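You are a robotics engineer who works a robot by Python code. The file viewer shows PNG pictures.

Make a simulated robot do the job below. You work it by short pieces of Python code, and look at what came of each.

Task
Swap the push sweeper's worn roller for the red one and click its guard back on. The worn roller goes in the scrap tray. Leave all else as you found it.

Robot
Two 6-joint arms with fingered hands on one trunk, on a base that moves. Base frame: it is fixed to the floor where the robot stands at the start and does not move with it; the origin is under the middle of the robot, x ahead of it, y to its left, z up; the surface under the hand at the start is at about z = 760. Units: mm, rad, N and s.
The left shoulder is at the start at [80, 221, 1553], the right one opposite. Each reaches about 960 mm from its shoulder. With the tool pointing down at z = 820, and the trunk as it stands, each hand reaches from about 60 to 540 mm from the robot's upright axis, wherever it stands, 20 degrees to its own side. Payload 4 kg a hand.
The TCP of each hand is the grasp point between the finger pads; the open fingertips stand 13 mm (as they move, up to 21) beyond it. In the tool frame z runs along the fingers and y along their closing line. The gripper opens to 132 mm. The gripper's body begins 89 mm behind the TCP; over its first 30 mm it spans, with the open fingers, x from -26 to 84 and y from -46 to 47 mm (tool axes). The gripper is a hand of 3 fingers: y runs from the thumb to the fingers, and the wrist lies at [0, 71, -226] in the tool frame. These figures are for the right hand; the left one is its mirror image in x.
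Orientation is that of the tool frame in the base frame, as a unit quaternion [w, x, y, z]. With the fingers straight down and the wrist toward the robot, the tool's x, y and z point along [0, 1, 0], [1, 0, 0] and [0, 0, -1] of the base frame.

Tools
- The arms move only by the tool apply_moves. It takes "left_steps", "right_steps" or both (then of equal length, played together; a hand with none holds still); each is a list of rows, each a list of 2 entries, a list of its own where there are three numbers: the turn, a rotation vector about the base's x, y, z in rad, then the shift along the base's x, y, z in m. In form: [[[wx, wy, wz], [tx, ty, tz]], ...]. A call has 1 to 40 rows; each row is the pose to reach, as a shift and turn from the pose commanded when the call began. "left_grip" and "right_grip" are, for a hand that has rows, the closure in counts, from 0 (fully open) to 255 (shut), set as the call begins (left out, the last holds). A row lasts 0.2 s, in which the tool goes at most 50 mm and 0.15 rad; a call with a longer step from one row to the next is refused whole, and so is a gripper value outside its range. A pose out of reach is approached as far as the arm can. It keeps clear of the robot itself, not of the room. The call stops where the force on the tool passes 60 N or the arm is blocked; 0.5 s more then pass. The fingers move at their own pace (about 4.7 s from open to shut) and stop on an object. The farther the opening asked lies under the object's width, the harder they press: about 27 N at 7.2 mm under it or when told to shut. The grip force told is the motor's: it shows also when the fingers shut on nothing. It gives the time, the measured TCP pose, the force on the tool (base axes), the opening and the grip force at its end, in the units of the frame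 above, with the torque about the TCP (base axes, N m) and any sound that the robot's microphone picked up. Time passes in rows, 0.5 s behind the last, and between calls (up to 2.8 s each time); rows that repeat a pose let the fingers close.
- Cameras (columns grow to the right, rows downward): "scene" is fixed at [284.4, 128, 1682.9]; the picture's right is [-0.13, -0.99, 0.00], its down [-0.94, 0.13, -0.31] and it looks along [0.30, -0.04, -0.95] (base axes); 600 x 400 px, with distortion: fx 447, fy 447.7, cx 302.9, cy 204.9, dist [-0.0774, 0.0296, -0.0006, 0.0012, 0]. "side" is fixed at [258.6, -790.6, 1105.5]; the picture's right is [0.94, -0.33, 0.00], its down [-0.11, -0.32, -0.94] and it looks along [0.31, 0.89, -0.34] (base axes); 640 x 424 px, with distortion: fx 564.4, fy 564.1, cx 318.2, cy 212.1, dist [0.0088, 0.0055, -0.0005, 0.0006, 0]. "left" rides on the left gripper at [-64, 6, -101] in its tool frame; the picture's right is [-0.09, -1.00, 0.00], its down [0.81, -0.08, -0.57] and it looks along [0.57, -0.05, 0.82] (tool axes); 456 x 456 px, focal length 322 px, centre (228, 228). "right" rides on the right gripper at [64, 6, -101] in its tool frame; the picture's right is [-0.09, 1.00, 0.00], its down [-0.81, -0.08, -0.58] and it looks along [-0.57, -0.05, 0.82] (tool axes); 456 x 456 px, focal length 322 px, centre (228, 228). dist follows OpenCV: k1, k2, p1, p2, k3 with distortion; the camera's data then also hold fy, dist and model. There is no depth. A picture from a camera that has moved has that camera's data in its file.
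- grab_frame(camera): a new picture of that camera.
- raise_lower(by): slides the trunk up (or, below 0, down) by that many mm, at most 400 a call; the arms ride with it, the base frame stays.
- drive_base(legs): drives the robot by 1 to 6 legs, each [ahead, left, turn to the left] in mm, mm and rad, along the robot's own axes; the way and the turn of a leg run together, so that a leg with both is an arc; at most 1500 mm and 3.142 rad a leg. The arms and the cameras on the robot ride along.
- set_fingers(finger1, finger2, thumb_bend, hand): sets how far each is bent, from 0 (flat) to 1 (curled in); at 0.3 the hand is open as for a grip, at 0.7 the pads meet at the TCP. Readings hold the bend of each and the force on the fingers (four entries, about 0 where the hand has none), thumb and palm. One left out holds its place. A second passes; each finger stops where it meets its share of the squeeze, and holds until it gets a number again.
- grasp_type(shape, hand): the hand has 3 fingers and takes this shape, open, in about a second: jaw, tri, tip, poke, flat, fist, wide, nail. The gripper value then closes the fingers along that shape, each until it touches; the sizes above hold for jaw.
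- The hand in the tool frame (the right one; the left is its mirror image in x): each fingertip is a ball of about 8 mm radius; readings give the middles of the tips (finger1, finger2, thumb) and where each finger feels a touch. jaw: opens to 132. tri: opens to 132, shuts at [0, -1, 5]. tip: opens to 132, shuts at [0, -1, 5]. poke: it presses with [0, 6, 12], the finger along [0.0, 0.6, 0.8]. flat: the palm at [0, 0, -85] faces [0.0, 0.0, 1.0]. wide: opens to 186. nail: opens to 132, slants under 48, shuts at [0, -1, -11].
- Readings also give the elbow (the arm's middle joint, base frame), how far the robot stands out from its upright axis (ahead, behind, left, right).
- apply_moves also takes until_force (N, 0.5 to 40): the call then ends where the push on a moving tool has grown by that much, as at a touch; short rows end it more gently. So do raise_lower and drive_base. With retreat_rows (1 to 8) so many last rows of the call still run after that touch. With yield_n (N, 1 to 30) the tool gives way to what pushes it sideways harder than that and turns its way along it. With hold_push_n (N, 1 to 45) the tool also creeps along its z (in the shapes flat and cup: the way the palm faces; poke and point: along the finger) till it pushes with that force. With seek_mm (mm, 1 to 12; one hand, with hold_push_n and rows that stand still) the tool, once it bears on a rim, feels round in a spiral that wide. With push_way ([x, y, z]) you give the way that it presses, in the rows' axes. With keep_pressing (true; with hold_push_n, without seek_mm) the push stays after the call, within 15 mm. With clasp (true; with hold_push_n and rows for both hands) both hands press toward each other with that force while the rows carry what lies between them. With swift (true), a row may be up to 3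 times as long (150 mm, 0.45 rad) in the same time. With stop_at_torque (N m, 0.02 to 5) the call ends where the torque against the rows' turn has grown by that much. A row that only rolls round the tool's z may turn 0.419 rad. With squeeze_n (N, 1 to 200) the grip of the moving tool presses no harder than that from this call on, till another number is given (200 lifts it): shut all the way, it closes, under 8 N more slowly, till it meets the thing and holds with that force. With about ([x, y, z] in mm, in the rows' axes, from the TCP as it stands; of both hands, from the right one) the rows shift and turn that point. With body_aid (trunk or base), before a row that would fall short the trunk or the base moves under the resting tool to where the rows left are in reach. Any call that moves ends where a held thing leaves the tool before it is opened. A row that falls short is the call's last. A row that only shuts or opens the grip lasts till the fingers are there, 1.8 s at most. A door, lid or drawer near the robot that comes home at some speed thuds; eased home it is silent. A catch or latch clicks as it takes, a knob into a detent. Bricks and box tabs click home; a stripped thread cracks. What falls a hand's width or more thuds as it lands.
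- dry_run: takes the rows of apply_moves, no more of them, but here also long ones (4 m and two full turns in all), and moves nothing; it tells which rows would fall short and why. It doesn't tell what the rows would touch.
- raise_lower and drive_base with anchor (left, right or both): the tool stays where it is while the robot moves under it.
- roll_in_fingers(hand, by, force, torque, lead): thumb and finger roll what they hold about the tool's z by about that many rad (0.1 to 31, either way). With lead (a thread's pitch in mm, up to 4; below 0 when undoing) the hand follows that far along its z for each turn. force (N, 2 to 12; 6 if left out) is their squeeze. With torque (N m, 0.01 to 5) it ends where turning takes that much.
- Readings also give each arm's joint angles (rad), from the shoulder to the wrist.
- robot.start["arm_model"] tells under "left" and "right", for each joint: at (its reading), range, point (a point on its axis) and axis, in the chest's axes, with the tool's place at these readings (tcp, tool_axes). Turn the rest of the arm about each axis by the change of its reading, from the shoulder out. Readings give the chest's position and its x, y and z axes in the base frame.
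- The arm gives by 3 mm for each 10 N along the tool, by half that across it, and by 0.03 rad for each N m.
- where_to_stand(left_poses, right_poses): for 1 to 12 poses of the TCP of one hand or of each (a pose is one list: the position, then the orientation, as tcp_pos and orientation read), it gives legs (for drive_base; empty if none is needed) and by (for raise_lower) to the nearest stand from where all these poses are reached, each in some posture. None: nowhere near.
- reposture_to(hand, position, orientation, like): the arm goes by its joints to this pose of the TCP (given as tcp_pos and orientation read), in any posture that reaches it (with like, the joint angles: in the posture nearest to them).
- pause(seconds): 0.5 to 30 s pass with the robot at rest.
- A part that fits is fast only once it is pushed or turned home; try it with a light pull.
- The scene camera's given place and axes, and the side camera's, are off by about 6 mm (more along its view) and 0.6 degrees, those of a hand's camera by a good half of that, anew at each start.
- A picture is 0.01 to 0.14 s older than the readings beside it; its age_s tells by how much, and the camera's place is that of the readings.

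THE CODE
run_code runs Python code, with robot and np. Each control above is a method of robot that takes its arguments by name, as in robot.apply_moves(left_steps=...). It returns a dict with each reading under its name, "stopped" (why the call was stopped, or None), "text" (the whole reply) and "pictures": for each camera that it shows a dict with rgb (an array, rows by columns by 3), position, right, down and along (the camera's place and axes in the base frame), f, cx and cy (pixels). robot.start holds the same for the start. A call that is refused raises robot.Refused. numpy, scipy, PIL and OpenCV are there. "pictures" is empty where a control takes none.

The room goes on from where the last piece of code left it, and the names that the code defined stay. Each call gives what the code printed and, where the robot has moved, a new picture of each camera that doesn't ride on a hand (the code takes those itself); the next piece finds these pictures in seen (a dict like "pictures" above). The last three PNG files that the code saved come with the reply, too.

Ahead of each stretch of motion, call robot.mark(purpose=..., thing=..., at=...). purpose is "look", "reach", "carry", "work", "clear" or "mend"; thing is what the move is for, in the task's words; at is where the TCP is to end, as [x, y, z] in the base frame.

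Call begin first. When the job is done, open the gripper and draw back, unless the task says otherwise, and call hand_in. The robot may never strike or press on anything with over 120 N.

Request:
begin()

```text
The code runs in /workdir/runs/start0.
t: 0.0
left_tcp_pos: [586.8, 345.7, 919.3]
left_orientation: [-0.001, 0.707, 0.708, 0.0]
left_force: [0.2, 0.1, -0.3]
left_torque: [0.0, 0.02, -0.01]
left_grip_width: 131.7
left_gripper_force: 0.1
left_shape: jaw
left_bend: [0.3, 0.3, 0.3]
left_finger forces: [0.1, 0.1, 0.0, 0.0, 0.0, 0.0]
left_fingertips: [[-11.5, 74.6, 5.1], [11.8, 74.1, 4.1], [-0.3, -74.7, 3.6]]
left_joint angles: [0.211, 0.731, 0.0, 0.492, -0.143, -1.906, -0.211]
left_elbow: [354.2, 282.4, 1301.5]
right_tcp_pos: [540.2, -171.9, 890.1]
right_orientation: [0.0, 0.706, 0.708, -0.001]
right_force: [-0.9, -0.3, 0.4]
right_torque: [0.01, -0.01, -0.02]
right_grip_width: 131.9
right_gripper_force: 0.1
right_shape: jaw
right_bend: [0.3, 0.3, 0.3]
right_finger forces: [0.0, 0.0, 0.0, 0.1, 0.1, 0.0]
right_fingertips: [[11.3, 73.8, 6.0], [-11.9, 74.3, 5.3], [-0.1, -74.9, 3.6]]
right_joint angles: [-0.093, 0.483, 0.0, 0.838, 0.066, -2.014, 0.099]
right_elbow: [286.0, -201.7, 1242.8]
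trunk travel left (down, up): [-806.0, 34.0]
robot x, y, heading: [-1.4, 4.3, 0.002]
stands out: [719.0, 290.0, 391.0, 298.0]
chest position: [4.9, 0.1, 1552.2]
chest axes: [[1.0, 0.0, -0.0033], [0.0, 1.0, -0.0005], [0.0033, 0.0005, 1.0]]
at 0 s; pictures: scene, side
```

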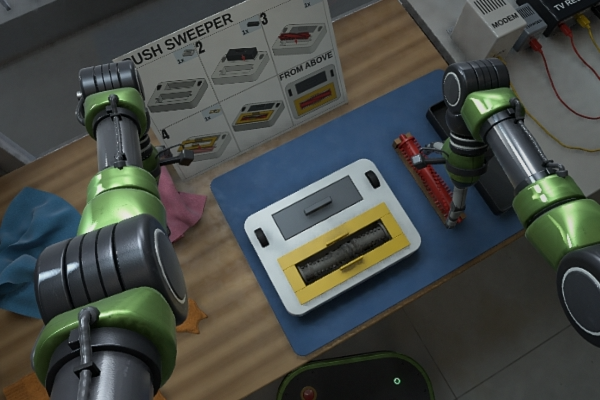

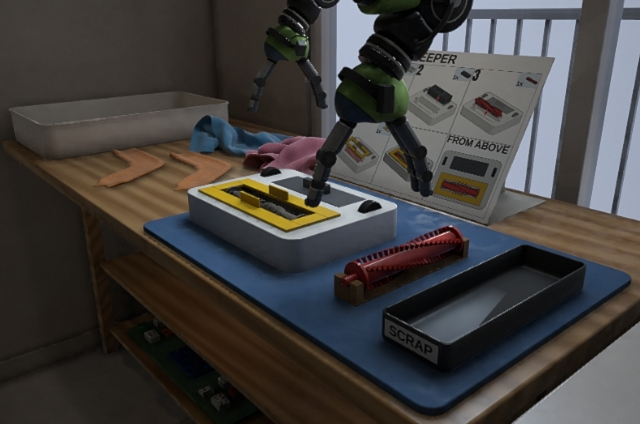

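```python
from PIL import Image
import cv2, os
print(robot.start.keys())
P={}
for c in ['scene','side','left','right']:
    r=robot.grab_frame(camera=c)
    p=r['pictures'][c]; P[c]=p
    print(c,{k:v for k,v in p.items() if k!='rgb'})
def save(im,name,scale=1,box=None):
    if box: im=im[box[1]:box[3],box[0]:box[2]]
    im=cv2.resize(np.ascontiguousarray(im),None,fx=scale,fy=scale,interpolation=cv2.INTER_CUBIC)
    Image.fromarray(im).save(name)
save(P['scene']['rgb'],'a.png',5,(110,0,360,190))
save(P['left']['rgb'],'b.png',2)
save(P['right']['rgb'],'c.png',2)
print(robot.start['arm_model'])
```

```text
dict_keys(['stopped', 'text', 't', 'left_tcp_pos', 'left_orientation', 'left_force', 'left_torque', 'left_grip_width', 'left_gripper_force', 'left_shape', 'left_bend', 'left_finger forces', 'left_fingertips', 'left_joint angles', 'left_elbow', 'right_tcp_pos', 'right_orientation', 'right_force', 'right_torque', 'right_grip_width', 'right_gripper_force', 'right_shape', 'right_bend', 'right_finger forces', 'right_fingertips', 'right_joint angles', 'right_elbow', 'trunk travel left (down, up)', 'robot x, y, heading', 'stands out', 'chest position', 'chest axes', 'pictures', 'arm_model'])
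scene {'position': array([ 284.4,  128. , 1682.9]), 'right': array([-0.1322, -0.9912,  0.    ]), 'down': array([-0.9432,  0.1258, -0.3075]), 'along': array([ 0.3049, -0.0407, -0.9515]), 'f': 447.0, 'cx': 302.9, 'cy': 204.9, 'fy': 447.7, 'dist': array([-0.0774,  0.0296, -0.0006,  0.0012,  0.    ]), 'model': 'radial', 'age_s': 0.112}
side {'position': array([ 258.6, -790.6, 1105.5]), 'right': array([ 0.9424, -0.3346,  0.    ]), 'down': array([-0.1136, -0.3198, -0.9407]), 'along': array([ 0.3148,  0.8864, -0.3394]), 'f': 564.4, 'cx': 318.2, 'cy': 212.1, 'fy': 564.1, 'dist': array([ 0.0088,  0.0055, -0.0005,  0.0006,  0.    ]), 'model': 'radial', 'age_s': 0.106}
left {'position': array([ 594.2,  280.8, 1020.8]), 'right': array([-0.9956, -0.0933,  0.0012]), 'down': array([-0.0758,  0.815 ,  0.5745]), 'along': array([-0.0546,  0.5718, -0.8185]), 'f': 322.0, 'cx': 228.0, 'cy': 228.0, 'age_s': 0.128}
right {'position': array([ 546.2, -107.5,  990.5]), 'right': array([ 9.957e-01, -9.250e-02, -8.000e-04]), 'down': array([-0.0751, -0.8142,  0.5757]), 'along': array([-0.0539, -0.5732, -0.8176]), 'f': 322.0, 'cx': 228.0, 'cy': 228.0, 'age_s': 0.101}
{'left': {'at': [0.21188, 0.73147, 0.0, 0.49288, -0.14312, -1.90607, -0.21084], 'range': [[-1.8675, 1.8675], [-1.15192, 2.16421], [0.0, 0.0], [0.03491, 2.56563], [-2.86234, 2.86234], [-2.00713, 2.00713], [-3.00197, 3.00197]], 'point': [[74.5, 220.1, 104.1], [74.8, 220.1, 0.5], [148.6, 235.9, -83.0], [348.2, 278.8, -252.3], [436.4, 297.8, -324.8], [650.6, 343.8, -403.1], [605.9, 343.8, -456.9]], 'axis': [[-0.0033, -0.0005, 1.0], [0.2103, -0.9776, 0.0002], [0.0, 0.0, 0.0], [0.2103, -0.9776, 0.0002], [-0.9207, -0.1979, 0.3364], [0.1612, -0.9778, -0.134], [0.6386, -0.0002, 0.7696]], 'slides': [False, False, False, False, False, False, False],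 'tcp': [581.1, 343.9, -629.1], 'tool_axes': [[-0.0001, 1.0, 0.0003], [1.0, 0.0001, 0.0055], [0.0055, 0.0003, -1.0]]}, 'right': {'at': [-0.09268, 0.48276, 0.0, 0.83828, 0.06562, -2.01394, 0.09948], 'range': [[-1.8675, 1.8675], [-1.15192, 2.16421], [0.0, 0.0], [0.03491, 2.56563], [-2.86234, 2.86234], [-2.00713, 2.00713], [-3.00197, 3.00197]], 'point': [[74.5, -221.6, 103.9], [74.8, -221.6, 0.3], [127.2, -216.7, -99.2], [282.7, -202.2, -313.5], [379.1, -193.2, -377.0], [603.7, -172.3, -433.7], [559.0, -172.3, -487.6]], 'axis': [[0.0033, 0.0005, -1.0], [0.0926, -0.9957, -0.0002], [0.0, 0.0, 0.0], [0.0926, -0.9957, -0.0002], [0.9656, 0.0898, -0.2439], [0.0764, -0.995, -0.0638], [-0.6385, 0.0003, -0.7696]], 'slides': [False, False, False, False, False, False, False], 'tcp': [534.3, -172.2, -659.7], 'tool_axes': [[0.0001, 1.0, 0.0004], [1.0, -0.0001, 0.0056], [0.0056, 0.0004, -1.0]]}}
at 0 s; pictures: a.png, b.png, c.png
```

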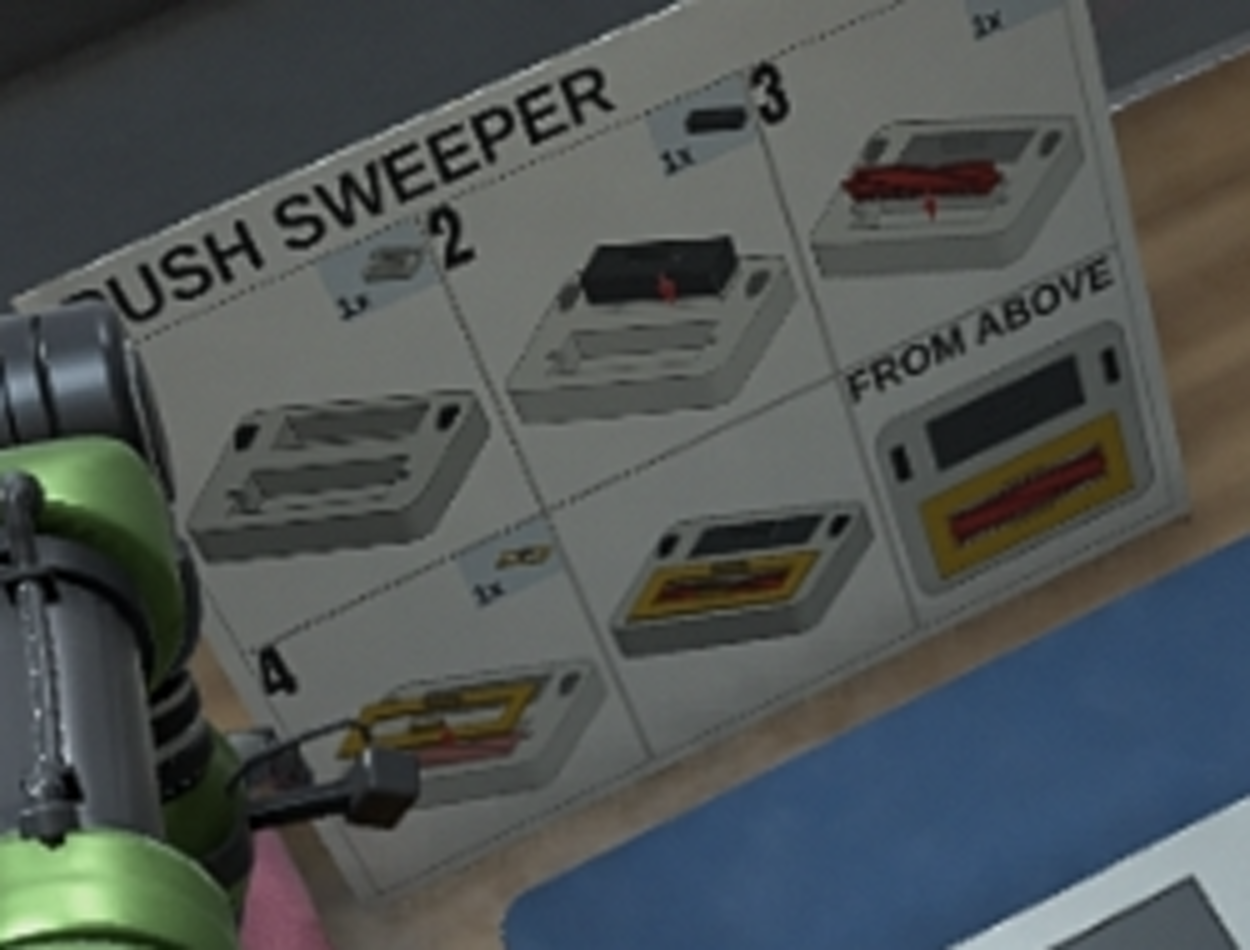

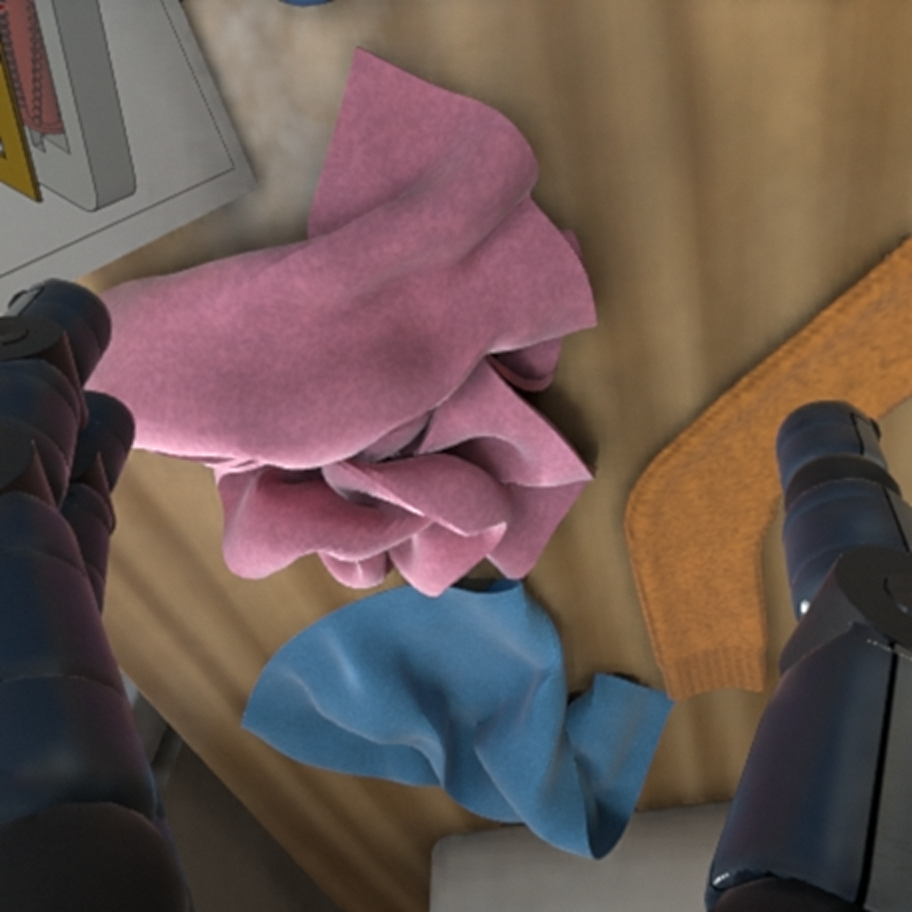

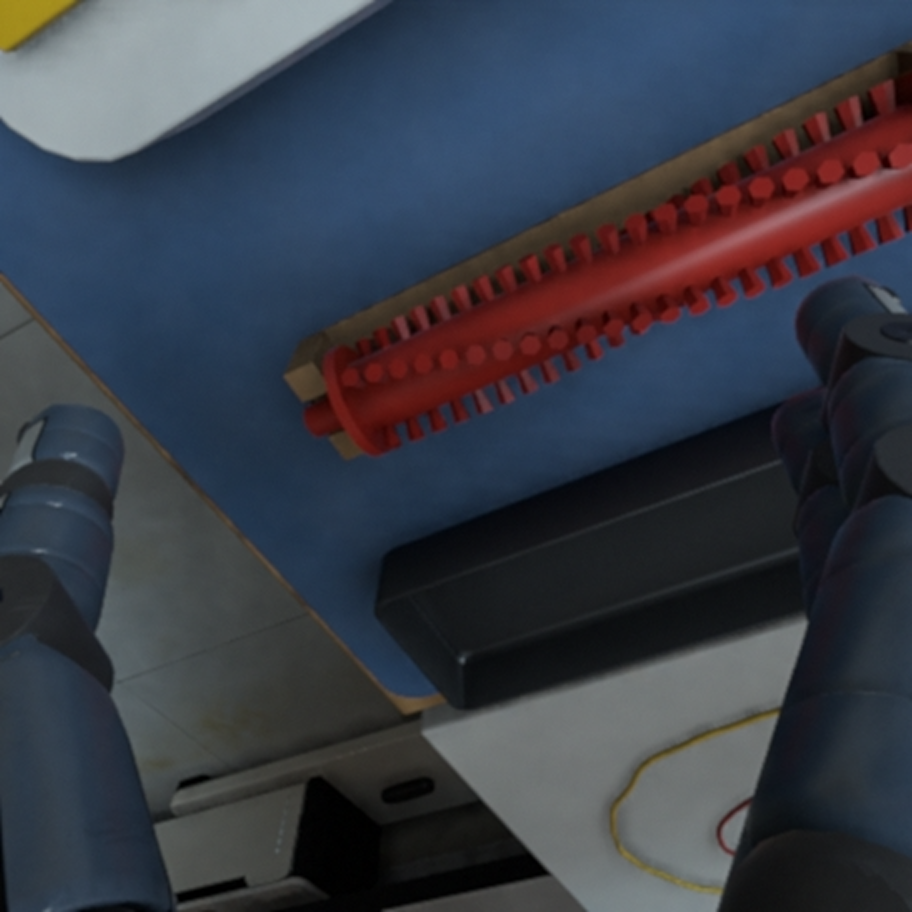

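```python
def avg(c,n=6):
    ims=[]
    for i in range(n):
        p=robot.grab_frame(camera=c)['pictures'][c]; ims.append(p['rgb'].astype(float))
    p=dict(p); p['rgb']=np.clip(np.mean(ims,0)+0.5,0,255).astype(np.uint8); return p
S0=avg('scene');D0=avg('side')
def bright(im,g=0.7): return (255*(im/255.)**g).astype(np.uint8)
save(bright(S0['rgb']),'a.png',6,(235,145,435,325))
save(bright(D0['rgb']),'b.png',6,(180,155,410,285))
save(bright(D0['rgb']),'c.png',5,(320,40,570,240))
```

```text
at 0 s; pictures: a.png, b.png, c.png
```

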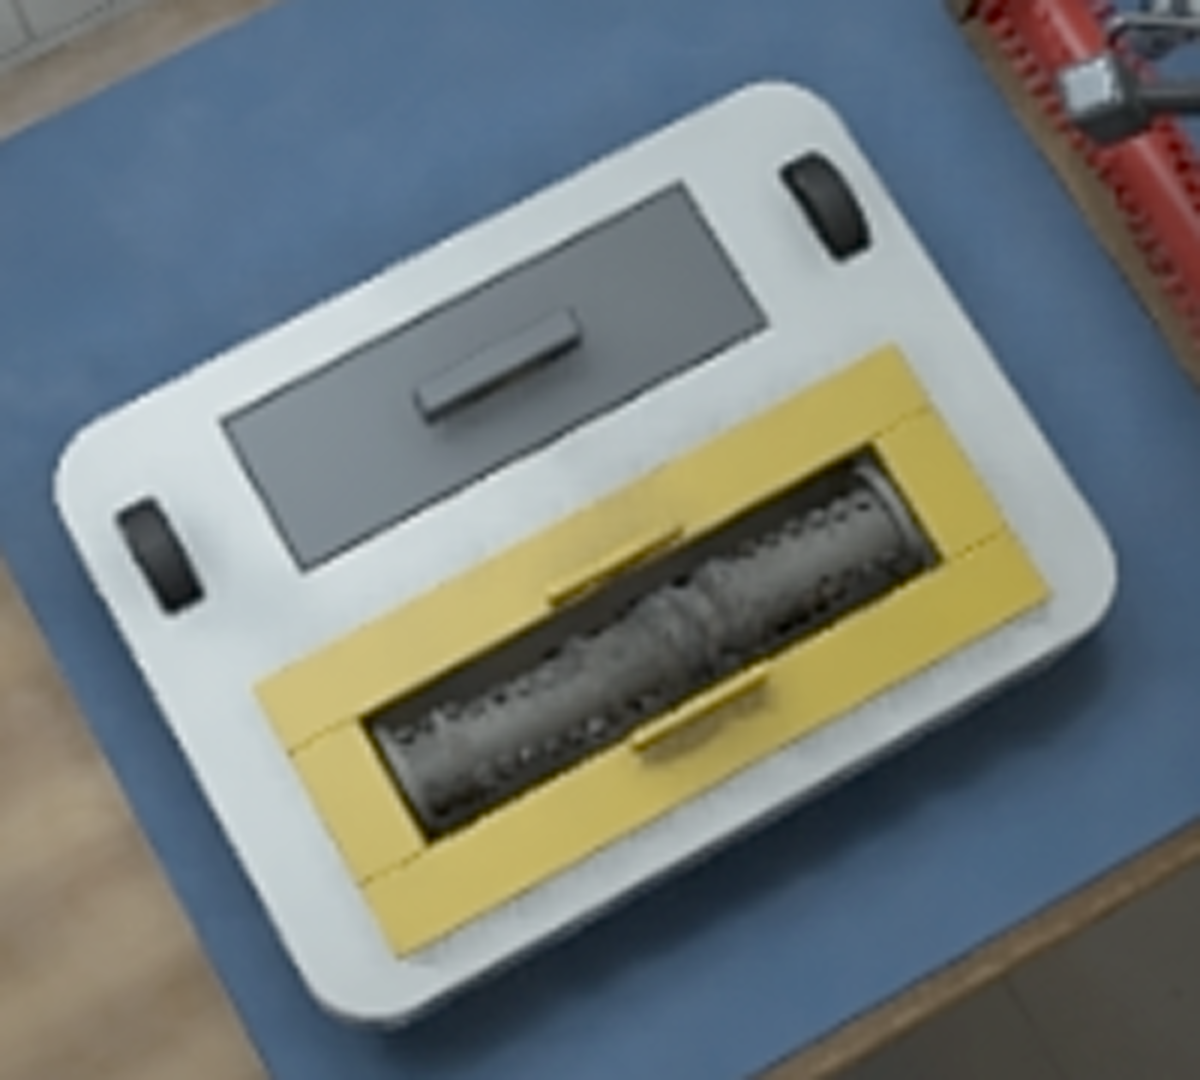

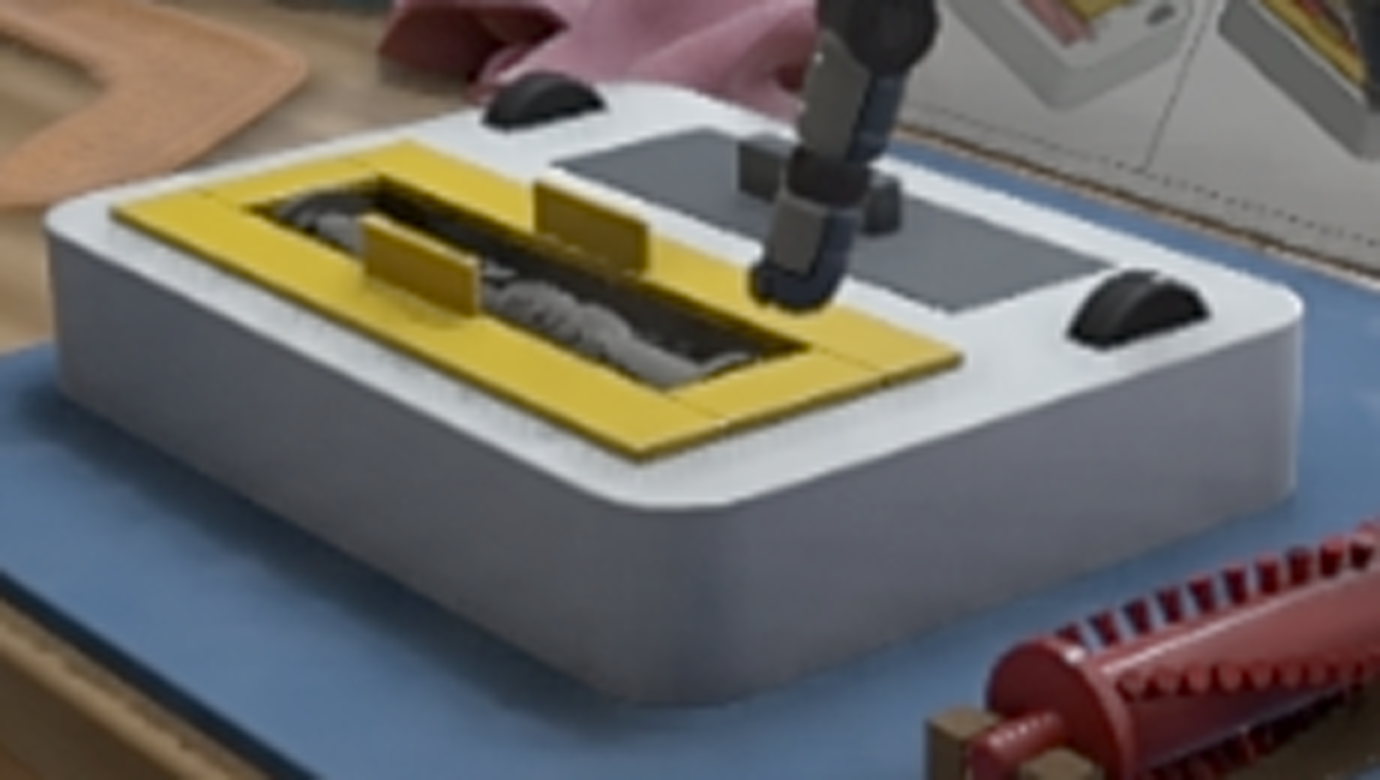

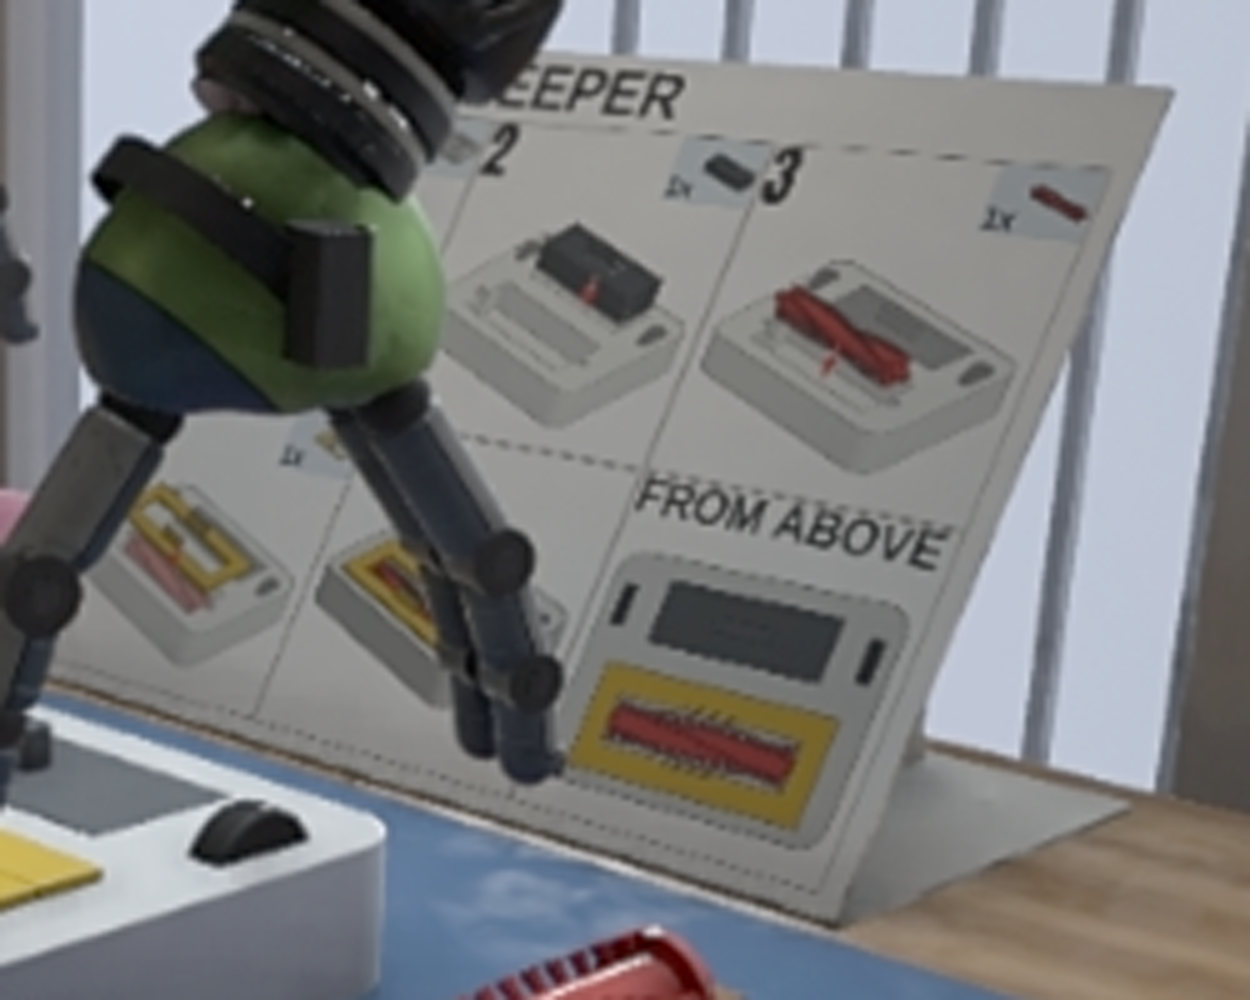

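```python
from scipy.spatial.transform import Rotation as Rot
np.set_printoptions(precision=2,suppress=True,linewidth=150)
def Kd(p):
    K=np.array([[p['f'],0,p['cx']],[0,p.get('fy',p['f']),p['cy']],[0,0,1.]])
    d=np.array(p.get('dist',np.zeros(5)),float); return K,d
def Rc(p): 
    R=np.array([p['right'],p['down'],p['along']],float); u,s,vt=np.linalg.svd(R); return u@vt
def ray(p,uv):
    K,d=Kd(p); x=cv2.undistortPoints(np.array([[uv]],float),K,d)[0,0]
    v=Rc(p).T@np.array([x[0],x[1],1]); return np.array(p['position'],float),v/np.linalg.norm(v)
def onz(p,uv,z):
    o,v=ray(p,uv); return o+v*(z-o[2])/v[2]
def proj(p,X):
    K,d=Kd(p); X=np.atleast_2d(np.array(X,float)); Y=(Rc(p)@(X-p['position']).T).T
    return cv2.projectPoints(Y,np.zeros(3),np.zeros(3),K,d)[0][:,0]
def tri(*obs):
    A=np.zeros((3,3));b=np.zeros(3);rs=[ray(p,uv) for p,uv in obs]
    for o,v in rs:
        M=np.eye(3)-np.outer(v,v);A+=M;b+=M@o
    X=np.linalg.solve(A,b)
    return X,[round(float(np.linalg.norm(np.cross(X-o,v))),1) for o,v in rs]
def px(u,v,s,box): return ((u+.5)/s-.5+box[0],(v+.5)/s-.5+box[1])
sb=(235,145);db=(180,155)
pairs={'g_nearL':((400,958),(110,210)),'g_nearR':((1052,596),(641,453)),'g_farR':((893,341),(963,353)),'g_farL':((253,688),(408,139)),
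'w_farL':((358,716),(382,174)),'w_farR':((873,441),(813,346)),'w_nearR':((943,561),(663,391)),'w_nearL':((428,846),(243,209)),
'tabN_L':((634,741),(364,219)),'tabN_R':((766,673),(478,260)),'tabF_L':((549,597),(535,180)),'tabF_R':((681,526),(648,219)),
'bin_farL':((221,419),(706,128)),'bin_nearL':((303,573),(550,164)),'bin_nearR':((769,323),(953,313)),'bin_farR':((682,181),(1112,264))}
T={}
for k,(a,b) in pairs.items():
    X,e=tri((S0,px(*a,6,sb)),(D0,px(*b,6,db)));T[k]=X;print(k,X,e)
save(bright(D0['rgb']),'b.png',4,(320,210,640,424))
save(bright(S0['rgb']),'a.png',6,(370,60,560,250))
save(bright(S0['rgb']),'c.png',2)
```

```text
g_nearL [367.25 120.24 822.03] [2.5, 2.5]
g_nearR [ 453.58 -107.82  823.43] [1.9, 1.9]
g_farR [546.51 -71.94 823.94] [1.2, 1.2]
g_farL [459.28 156.03 823.31] [2.8, 2.8]
w_farL [444.99 123.5  823.51] [2.2, 2.2]
w_farR [512.53 -58.42 825.26] [1.2, 1.2]
w_nearR [469.43 -74.01 824.48] [1.5, 1.5]
w_nearL [401.38 106.62 822.61] [2.9, 2.9]
tabN_L [422.39  37.87 838.32] [1.8, 1.8]
tabN_R [439.8   -7.66 839.03] [3.4, 3.4]
tabF_L [472.76  57.51 837.83] [2.3, 2.3]
tabF_R [490.43  11.48 838.66] [2.6, 2.6]
bin_farL [552.18 156.36 817.61] [2.1, 2.1]
bin_nearL [496.64 135.25 817.64] [3.0, 3.0]
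bin_nearR [559.69 -32.15 819.6 ] [1.1, 1.1]
bin_farR [613.94 -10.99 820.24] [0.5, 0.5]
at 0 s; pictures: b.png, a.png, c.png
```

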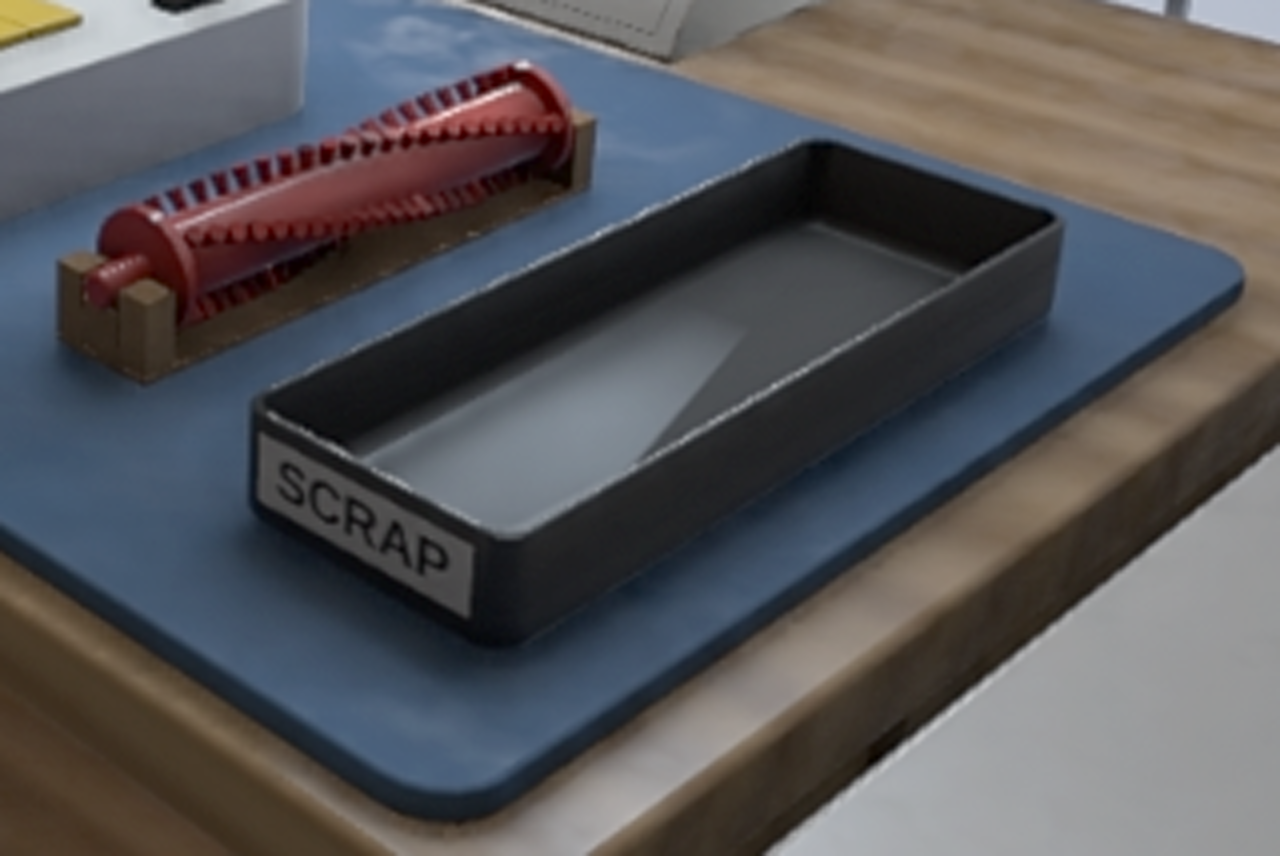

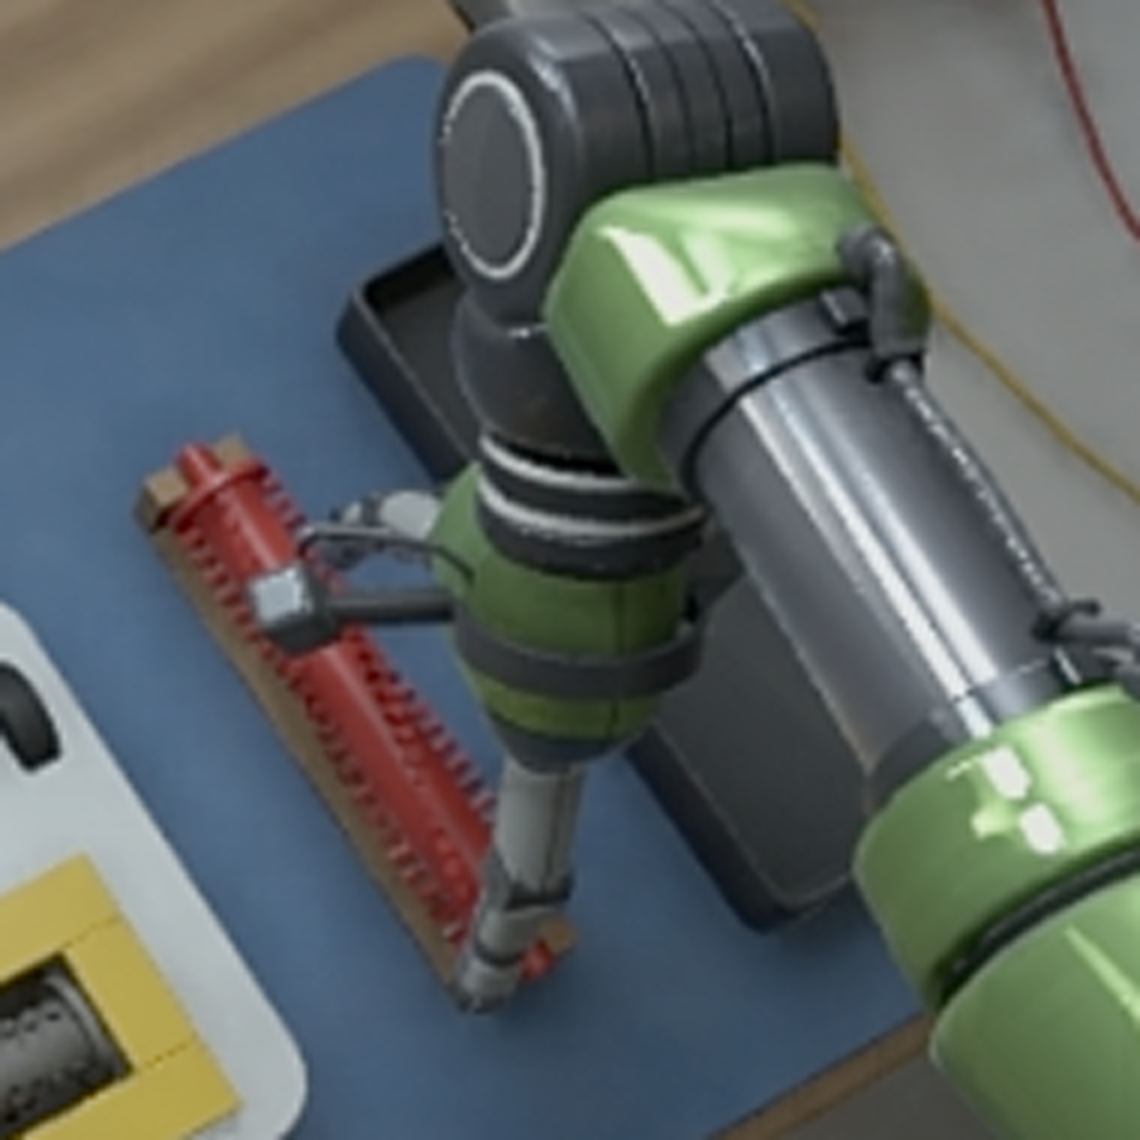

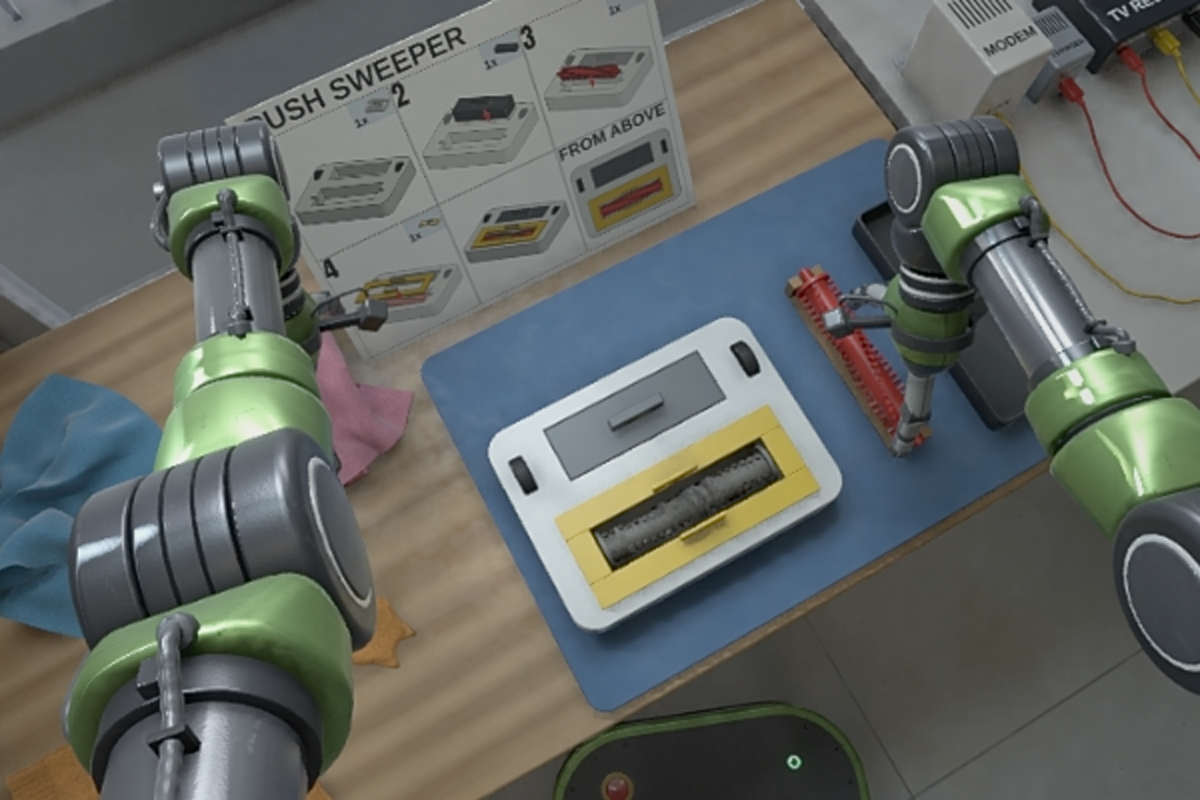

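```python
R0=avg('right');L0=avg('left')
sb2=(370,60);db2=(320,210)
print('pin near tip',tri((S0,px(540,972,6,sb2)),(D0,px(97,287,4,db2))),tri((R0,px(308,420,2,(0,0))),(D0,px(97,287,4,db2))))
print('block near R top corner',tri((S0,px(577,936,6,sb2)),(D0,px(143,307,4,db2))),tri((R0,px(345,459,2,(0,0))),(D0,px(143,307,4,db2))))
print('block near L top corner',tri((R0,px(284,376,2,(0,0))),(D0,px(57,262,4,db2))))
print('guard near R',tri((R0,px(8,47,2,(0,0))),(D0,px(641,453,6,db))),tri((R0,px(8,47,2,(0,0))),(S0,px(1052,596,6,sb))))
print('block far R top corner',tri((S0,px(236,433,6,sb2)),(D0,px(596,118,4,db2))))
for n,uv in dict(nL=(255,400),nR=(505,545),fR=(1066,213),fL=(815,137)).items():
    print('tray',n,onz(D0,px(*uv,4,db2),795))
print('tray fL',tri((S0,px(352,290,6,sb2)),(D0,px(815,139,4,db2))))
print('tray nL',tri((R0,px(380,603,2,(0,0))),(D0,px(257,402,4,db2))))
print('tray nR',tri((R0,px(458,708,2,(0,0))),(D0,px(505,541,4,db2))))
def qR(q): return Rot.from_quat([q[1],q[2],q[3],q[0]]).as_matrix()
def Rq(R): q=Rot.from_matrix(R).as_quat(); return [q[3],q[0],q[1],q[2]]
RD=np.array([[0,1,0],[1,0,0],[0,0,-1.]]).T
def Ryaw(deg): return Rot.from_euler('z',deg,degrees=True).as_matrix()@RD
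AM=robot.start['arm_model']
CP=np.array(robot.start['chest position']);CA=np.array(robot.start['chest axes']).T
def fk(h,q,cp=CP,ca=CA,pts=False):
    m=AM[h];R=np.eye(3);t=np.zeros(3);PP=[]
    for i in range(7):
        a=np.array(m['axis'][i]);p=np.array(m['point'][i]);PP.append(cp+ca@(R@p+t))
        if np.linalg.norm(a)<.5: continue
        Ri=Rot.from_rotvec(a/np.linalg.norm(a)*(q[i]-m['at'][i])).as_matrix()
        t=t+R@(p-Ri@p);R=R@Ri
    X=cp+ca@(R@np.array(m['tcp'])+t);O=ca@R@np.array(m['tool_axes']).T
    return (X,O,PP) if pts else (X,O)
from scipy.optimize import least_squares
def ik(h,X,O,q0=None,cp=CP,ca=CA):
    q0=np.array(AM[h]['at'] if q0 is None else q0)
    def f(q):
        x,o=fk(h,q,cp,ca);return np.r_[x-X,200*Rot.from_matrix(o@O.T).as_rotvec(),q[2]]
    s=least_squares(f,q0);return s.x,round(np.linalg.norm(s.fun),1)
for h,X,y in [('left',(457,24,836),20.7),('left',(457,24,900),20.7),('left',(457,24,940),20.7),('left',(450,300,900),20.7),
 ('right',(457,24,805),20.7),('right',(457,24,880),20.7),('right',(457,24,920),20.7),
 ('right',(560,-205,790),-69.3),('right',(560,-205,790),110.7),('right',(560,-205,880),-69.3),('right',(560,-205,880),110.7),('right',(590,-320,790),-69.3),('right',(590,-320,790),110.7)]:
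    print(h,X,y,*ik(h,np.array(X),Ryaw(y)))
st=robot.start
for h in ['left','right']:
    O=qR(st[h+'_orientation']);tips=np.array(st[h+'_tcp_pos'])+(O@np.array(st[h+'_fingertips']).T).T
    print(h,tips,proj(D0,tips),proj(S0,tips))
```

```text
pin near tip (array([ 490.15, -227.46,  797.38]), [1.1, 1.1]) (array([ 487.26, -224.31,  797.22]), [4.9, 4.9])
block near R top corner (array([ 499.79, -243.14,  797.14]), [0.3, 0.3]) (array([ 495.93, -241.91,  797.18]), [3.8, 3.8])
block near L top corner (array([ 482.54, -205.69,  797.82]), [4.0, 4.0])
guard near R (array([ 452.44, -107.69,  825.85]), [3.4, 3.4]) (array([ 450.62, -106.11,  828.71]), [0.2, 0.2])
block far R top corner (array([ 706.02, -164.84,  797.61]), [0.8, 0.8])
tray nL [ 508.43 -300.37  795.  ]
tray nR [ 535.12 -384.69  795.  ]
tray fR [ 808.3  -278.39  795.  ]
tray fL [ 773.24 -199.43  795.  ]
tray fL (array([ 755.77, -218.63,  804.05]), [0.8, 0.8])
tray nL (array([ 497.94, -313.68,  803.03]), [3.9, 3.9])
tray nR (array([ 524.11, -393.79,  802.58]), [4.3, 4.3])
left (457, 24, 836) 20.7 [-0.37  0.36 -0.    0.86  0.45 -1.76  0.69] 0.0
left (457, 24, 900) 20.7 [-0.37  0.28 -0.    1.18  0.48 -1.97  0.8 ] 0.0
left (457, 24, 940) 20.7 [-0.37  0.26  0.    1.32  0.51 -2.08  0.87] 0.0
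left (450, 300, 900) 20.7 [ 0.24  0.2   0.    1.29  0.1  -2.18  0.15] 0.0
right (457, 24, 805) 20.7 [-0.55  0.68 -0.    0.21  0.12 -1.54  0.14] 10.6
right (457, 24, 880) 20.7 [-0.55  0.46 -0.    0.85  0.13 -1.99  0.2 ] 0.0
right (457, 24, 920) 20.7 [-0.55  0.41 -0.    1.04  0.14 -2.14  0.22] 0.0
right (560, -205, 790) -69.3 [ 0.09  0.65 -0.    0.21  0.65 -1.24  0.78] 13.1
right (560, -205, 790) 110.7 [-0.18  0.43  0.    0.58 -0.82 -1.04 -1.31] 0.0
right (560, -205, 880) -69.3 [ 0.1   0.41 -0.    0.92  0.62 -1.67  1.06] 0.0
right (560, -205, 880) 110.7 [-0.18  0.26  0.    1.15 -0.71 -1.33 -1.6 ] 0.0
right (590, -320, 790) -69.3 [ 0.29  0.68 -0.    0.21  0.55 -1.27  0.65] 39.7
right (590, -320, 790) 110.7 [ 0.07  0.63 -0.    0.21 -0.98 -0.78 -1.3 ] 2.7
left [[661.41 334.31 914.08]
 [660.88 357.61 915.11]
 [512.1  345.3  915.81]] [[319.71 105.07]
 [315.81 102.94]
 [248.94 107.34]] [[168.43 155.51]
 [156.08 157.1 ]
 [165.28 232.11]]
right [[ 613.96 -160.4   883.98]
 [ 614.53 -183.6   884.71]
 [ 465.3  -172.22  886.61]] [[412.11 186.71]
 [421.25 191.17]
 [308.23 199.51]] [[426.35 153.15]
 [437.82 151.35]
 [450.1  224.54]]
at 0 s; pictures: none, as the robot has not moved
```

```python
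from scipy.interpolate import CubicSpline, PchipInterpolator
last=dict(robot.start)
CMD={h:[np.array(last[h+'_tcp_pos'],float),qR(last[h+'_orientation'])] for h in ['left','right']}
def upd(r):
    global last
    last.update({k:v for k,v in r.items() if k!='pictures'}); return r
def pose(h): return np.array(last[h+'_tcp_pos'],float),qR(last[h+'_orientation'])
def tips(h):
    X,O=pose(h); return X+(O@np.array(last[h+'_fingertips']).T).T
def yawof(O): return np.degrees(np.arctan2(O[1,1],O[0,1]))
def show(r,hs=('left','right')):
    print('t',r['t'],'stopped',r['stopped'],'trunk',r['trunk travel left (down, up)'],'base',r['robot x, y, heading'])
    for h in hs:
        X,O=pose(h)
        print(h,X,'yaw %.1f'%yawof(O),'z-axis',np.round(O[:,2],3).tolist(),'F',r[h+'_force'],'T',r[h+'_torque'],'w',r[h+'_grip_width'],'gf',r[h+'_gripper_force'],'ff',r[h+'_finger forces'],'\n   tips',r[h+'_fingertips'],'q',r[h+'_joint angles'])
    known=set(robot.start.keys())
    for k in r:
        if k not in known: print('  ',k,':',r[k])
def row(h,X,O):
    X0,O0=CMD[h]; return [Rot.from_matrix(O@O0.T).as_rotvec().tolist(),((np.array(X)-X0)/1000).tolist()]
def dense(h,wps,blend=25):
    X0,O0=CMD[h]; Xs=[X0]+[np.array(w[0],float) for w in wps]; Os=[O0]+[w[1] for w in wps]
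    V=np.array([np.r_[x-X0,300*Rot.from_matrix(o@O0.T).as_rotvec()] for x,o in zip(Xs,Os)])
    pts=[V[0]]
    for i in range(1,len(V)-1):
        a,b,c=V[i-1],V[i],V[i+1]; bl=wps[i-1][2] if len(wps[i-1])>2 else blend
        la,lc=np.linalg.norm(b-a),np.linalg.norm(c-b)
        p=b+(a-b)*min(bl/la,.5); q=b+(c-b)*min(bl/lc,.5)
        for t in np.linspace(0,1,20): pts.append((1-t)**2*p+2*t*(1-t)*b+t*t*q)
    pts.append(V[-1]); pts=np.array(pts); d=np.diff(pts,axis=0)
    s=np.r_[0,np.cumsum(np.maximum(np.linalg.norm(d[:,:3],axis=1),np.linalg.norm(d[:,3:],axis=1))+1e-9)]
    return s,pts
def prof(n):
    t=(np.arange(n)+.5)/n; r=min(.5,3/n); v=np.minimum(1,np.minimum(t,1-t)/r); return np.cumsum(v)/v.sum()
def plan(W,step=35,n=None):
    D={h:dense(h,w) for h,w in W.items()}; L=max(d[0][-1] for d in D.values())
    if n is None:
        n=2
        while np.diff(np.r_[0,prof(n)]).max()*L>step: n+=1
    out={}
    for h,(s,pts) in D.items():
        Q=np.array([np.interp(prof(n)*s[-1],s,pts[:,k]) for k in range(6)]).T
        out[h+'_steps']=[[(q[3:]/300).tolist(),(q[:3]/1000).tolist()] for q in Q]
    return out
def go(W,step=35,n=None,**kw):
    r=upd(robot.apply_moves(**plan(W,step,n),**kw))
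    for h,w in W.items():
        CMD[h]=[np.array(w[-1][0],float),w[-1][1]] if not r['stopped'] else list(pose(h))
    show(r,tuple(W)); return r
for h,L in [('left',[((457,24,890),20.7),((457,24,845),20.7),((457,24,890),20.7),((480,300,890),20.7)]),
 ('right',[((457,24,880),20.7),((457,24,815),20.7),((457,24,880),20.7),((630,-310,870),110.7),((630,-310,800),110.7),((593,-188,805),110.7)]),
 ('right',[((457,24,880),20.7),((630,-310,870),-69.3),((630,-310,800),-69.3),((593,-188,805),-69.3)])]:
    print(robot.dry_run(**{h+'_steps':[row(h,X,Ryaw(y)) for X,y in L]})['text'])
print(robot.where_to_stand(right_poses=[list(X)+Rq(Ryaw(y)) for X,y in [((457,24,880),20.7),((457,24,815),20.7),((630,-310,870),110.7),((630,-310,800),110.7),((593,-188,805),110.7)]])['text'])
```

```text
left hand would fall short: row 1, 2, 3, 4 (row 1: joint 5 at its end (1 is at the shoulder); short by 299.0 mm and 0.314 rad; no clear posture reaches the last pose from here; it does with the base 0.0 mm ahead and 200.0 to the left; it does with the tool turned by [0.087, -0.244, 0.0] rad about the base axes; with body_aid the robot looks for a place from which the rows are in reach)
left fingertips at the last pose, as now bent (base frame): [[552.0, 313.0, 887.0], [543.0, 336.0, 887.0], [408.0, 272.0, 888.0]]
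right hand would fall short: row 1, 2, 5, 6 (row 1: joint 5 at its end (1 is at the shoulder); short by 192.0 mm and 0.314 rad; another posture of the arm reaches the last pose; with body_aid the robot looks for a place from which the rows are in reach)
right fingertips at the last pose, as now bent (base frame): [[554.0, -123.0, 801.0], [577.0, -114.0, 801.0], [618.0, -258.0, 802.0]]
right hand would fall short: row 1, 2, 3, 4 (row 1: joint 5 at its end (1 is at the shoulder); short by 192.0 mm and 0.314 rad; the last pose is in reach with the trunk moved by -150.0 mm; with body_aid the robot looks for a place from which the rows are in reach)
right fingertips at the last pose, as now bent (base frame): [[629.0, -253.0, 801.0], [606.0, -261.0, 801.0], [565.0, -118.0, 802.0]]
legs: None
by: None
at 0 s; pictures: scene, side
```

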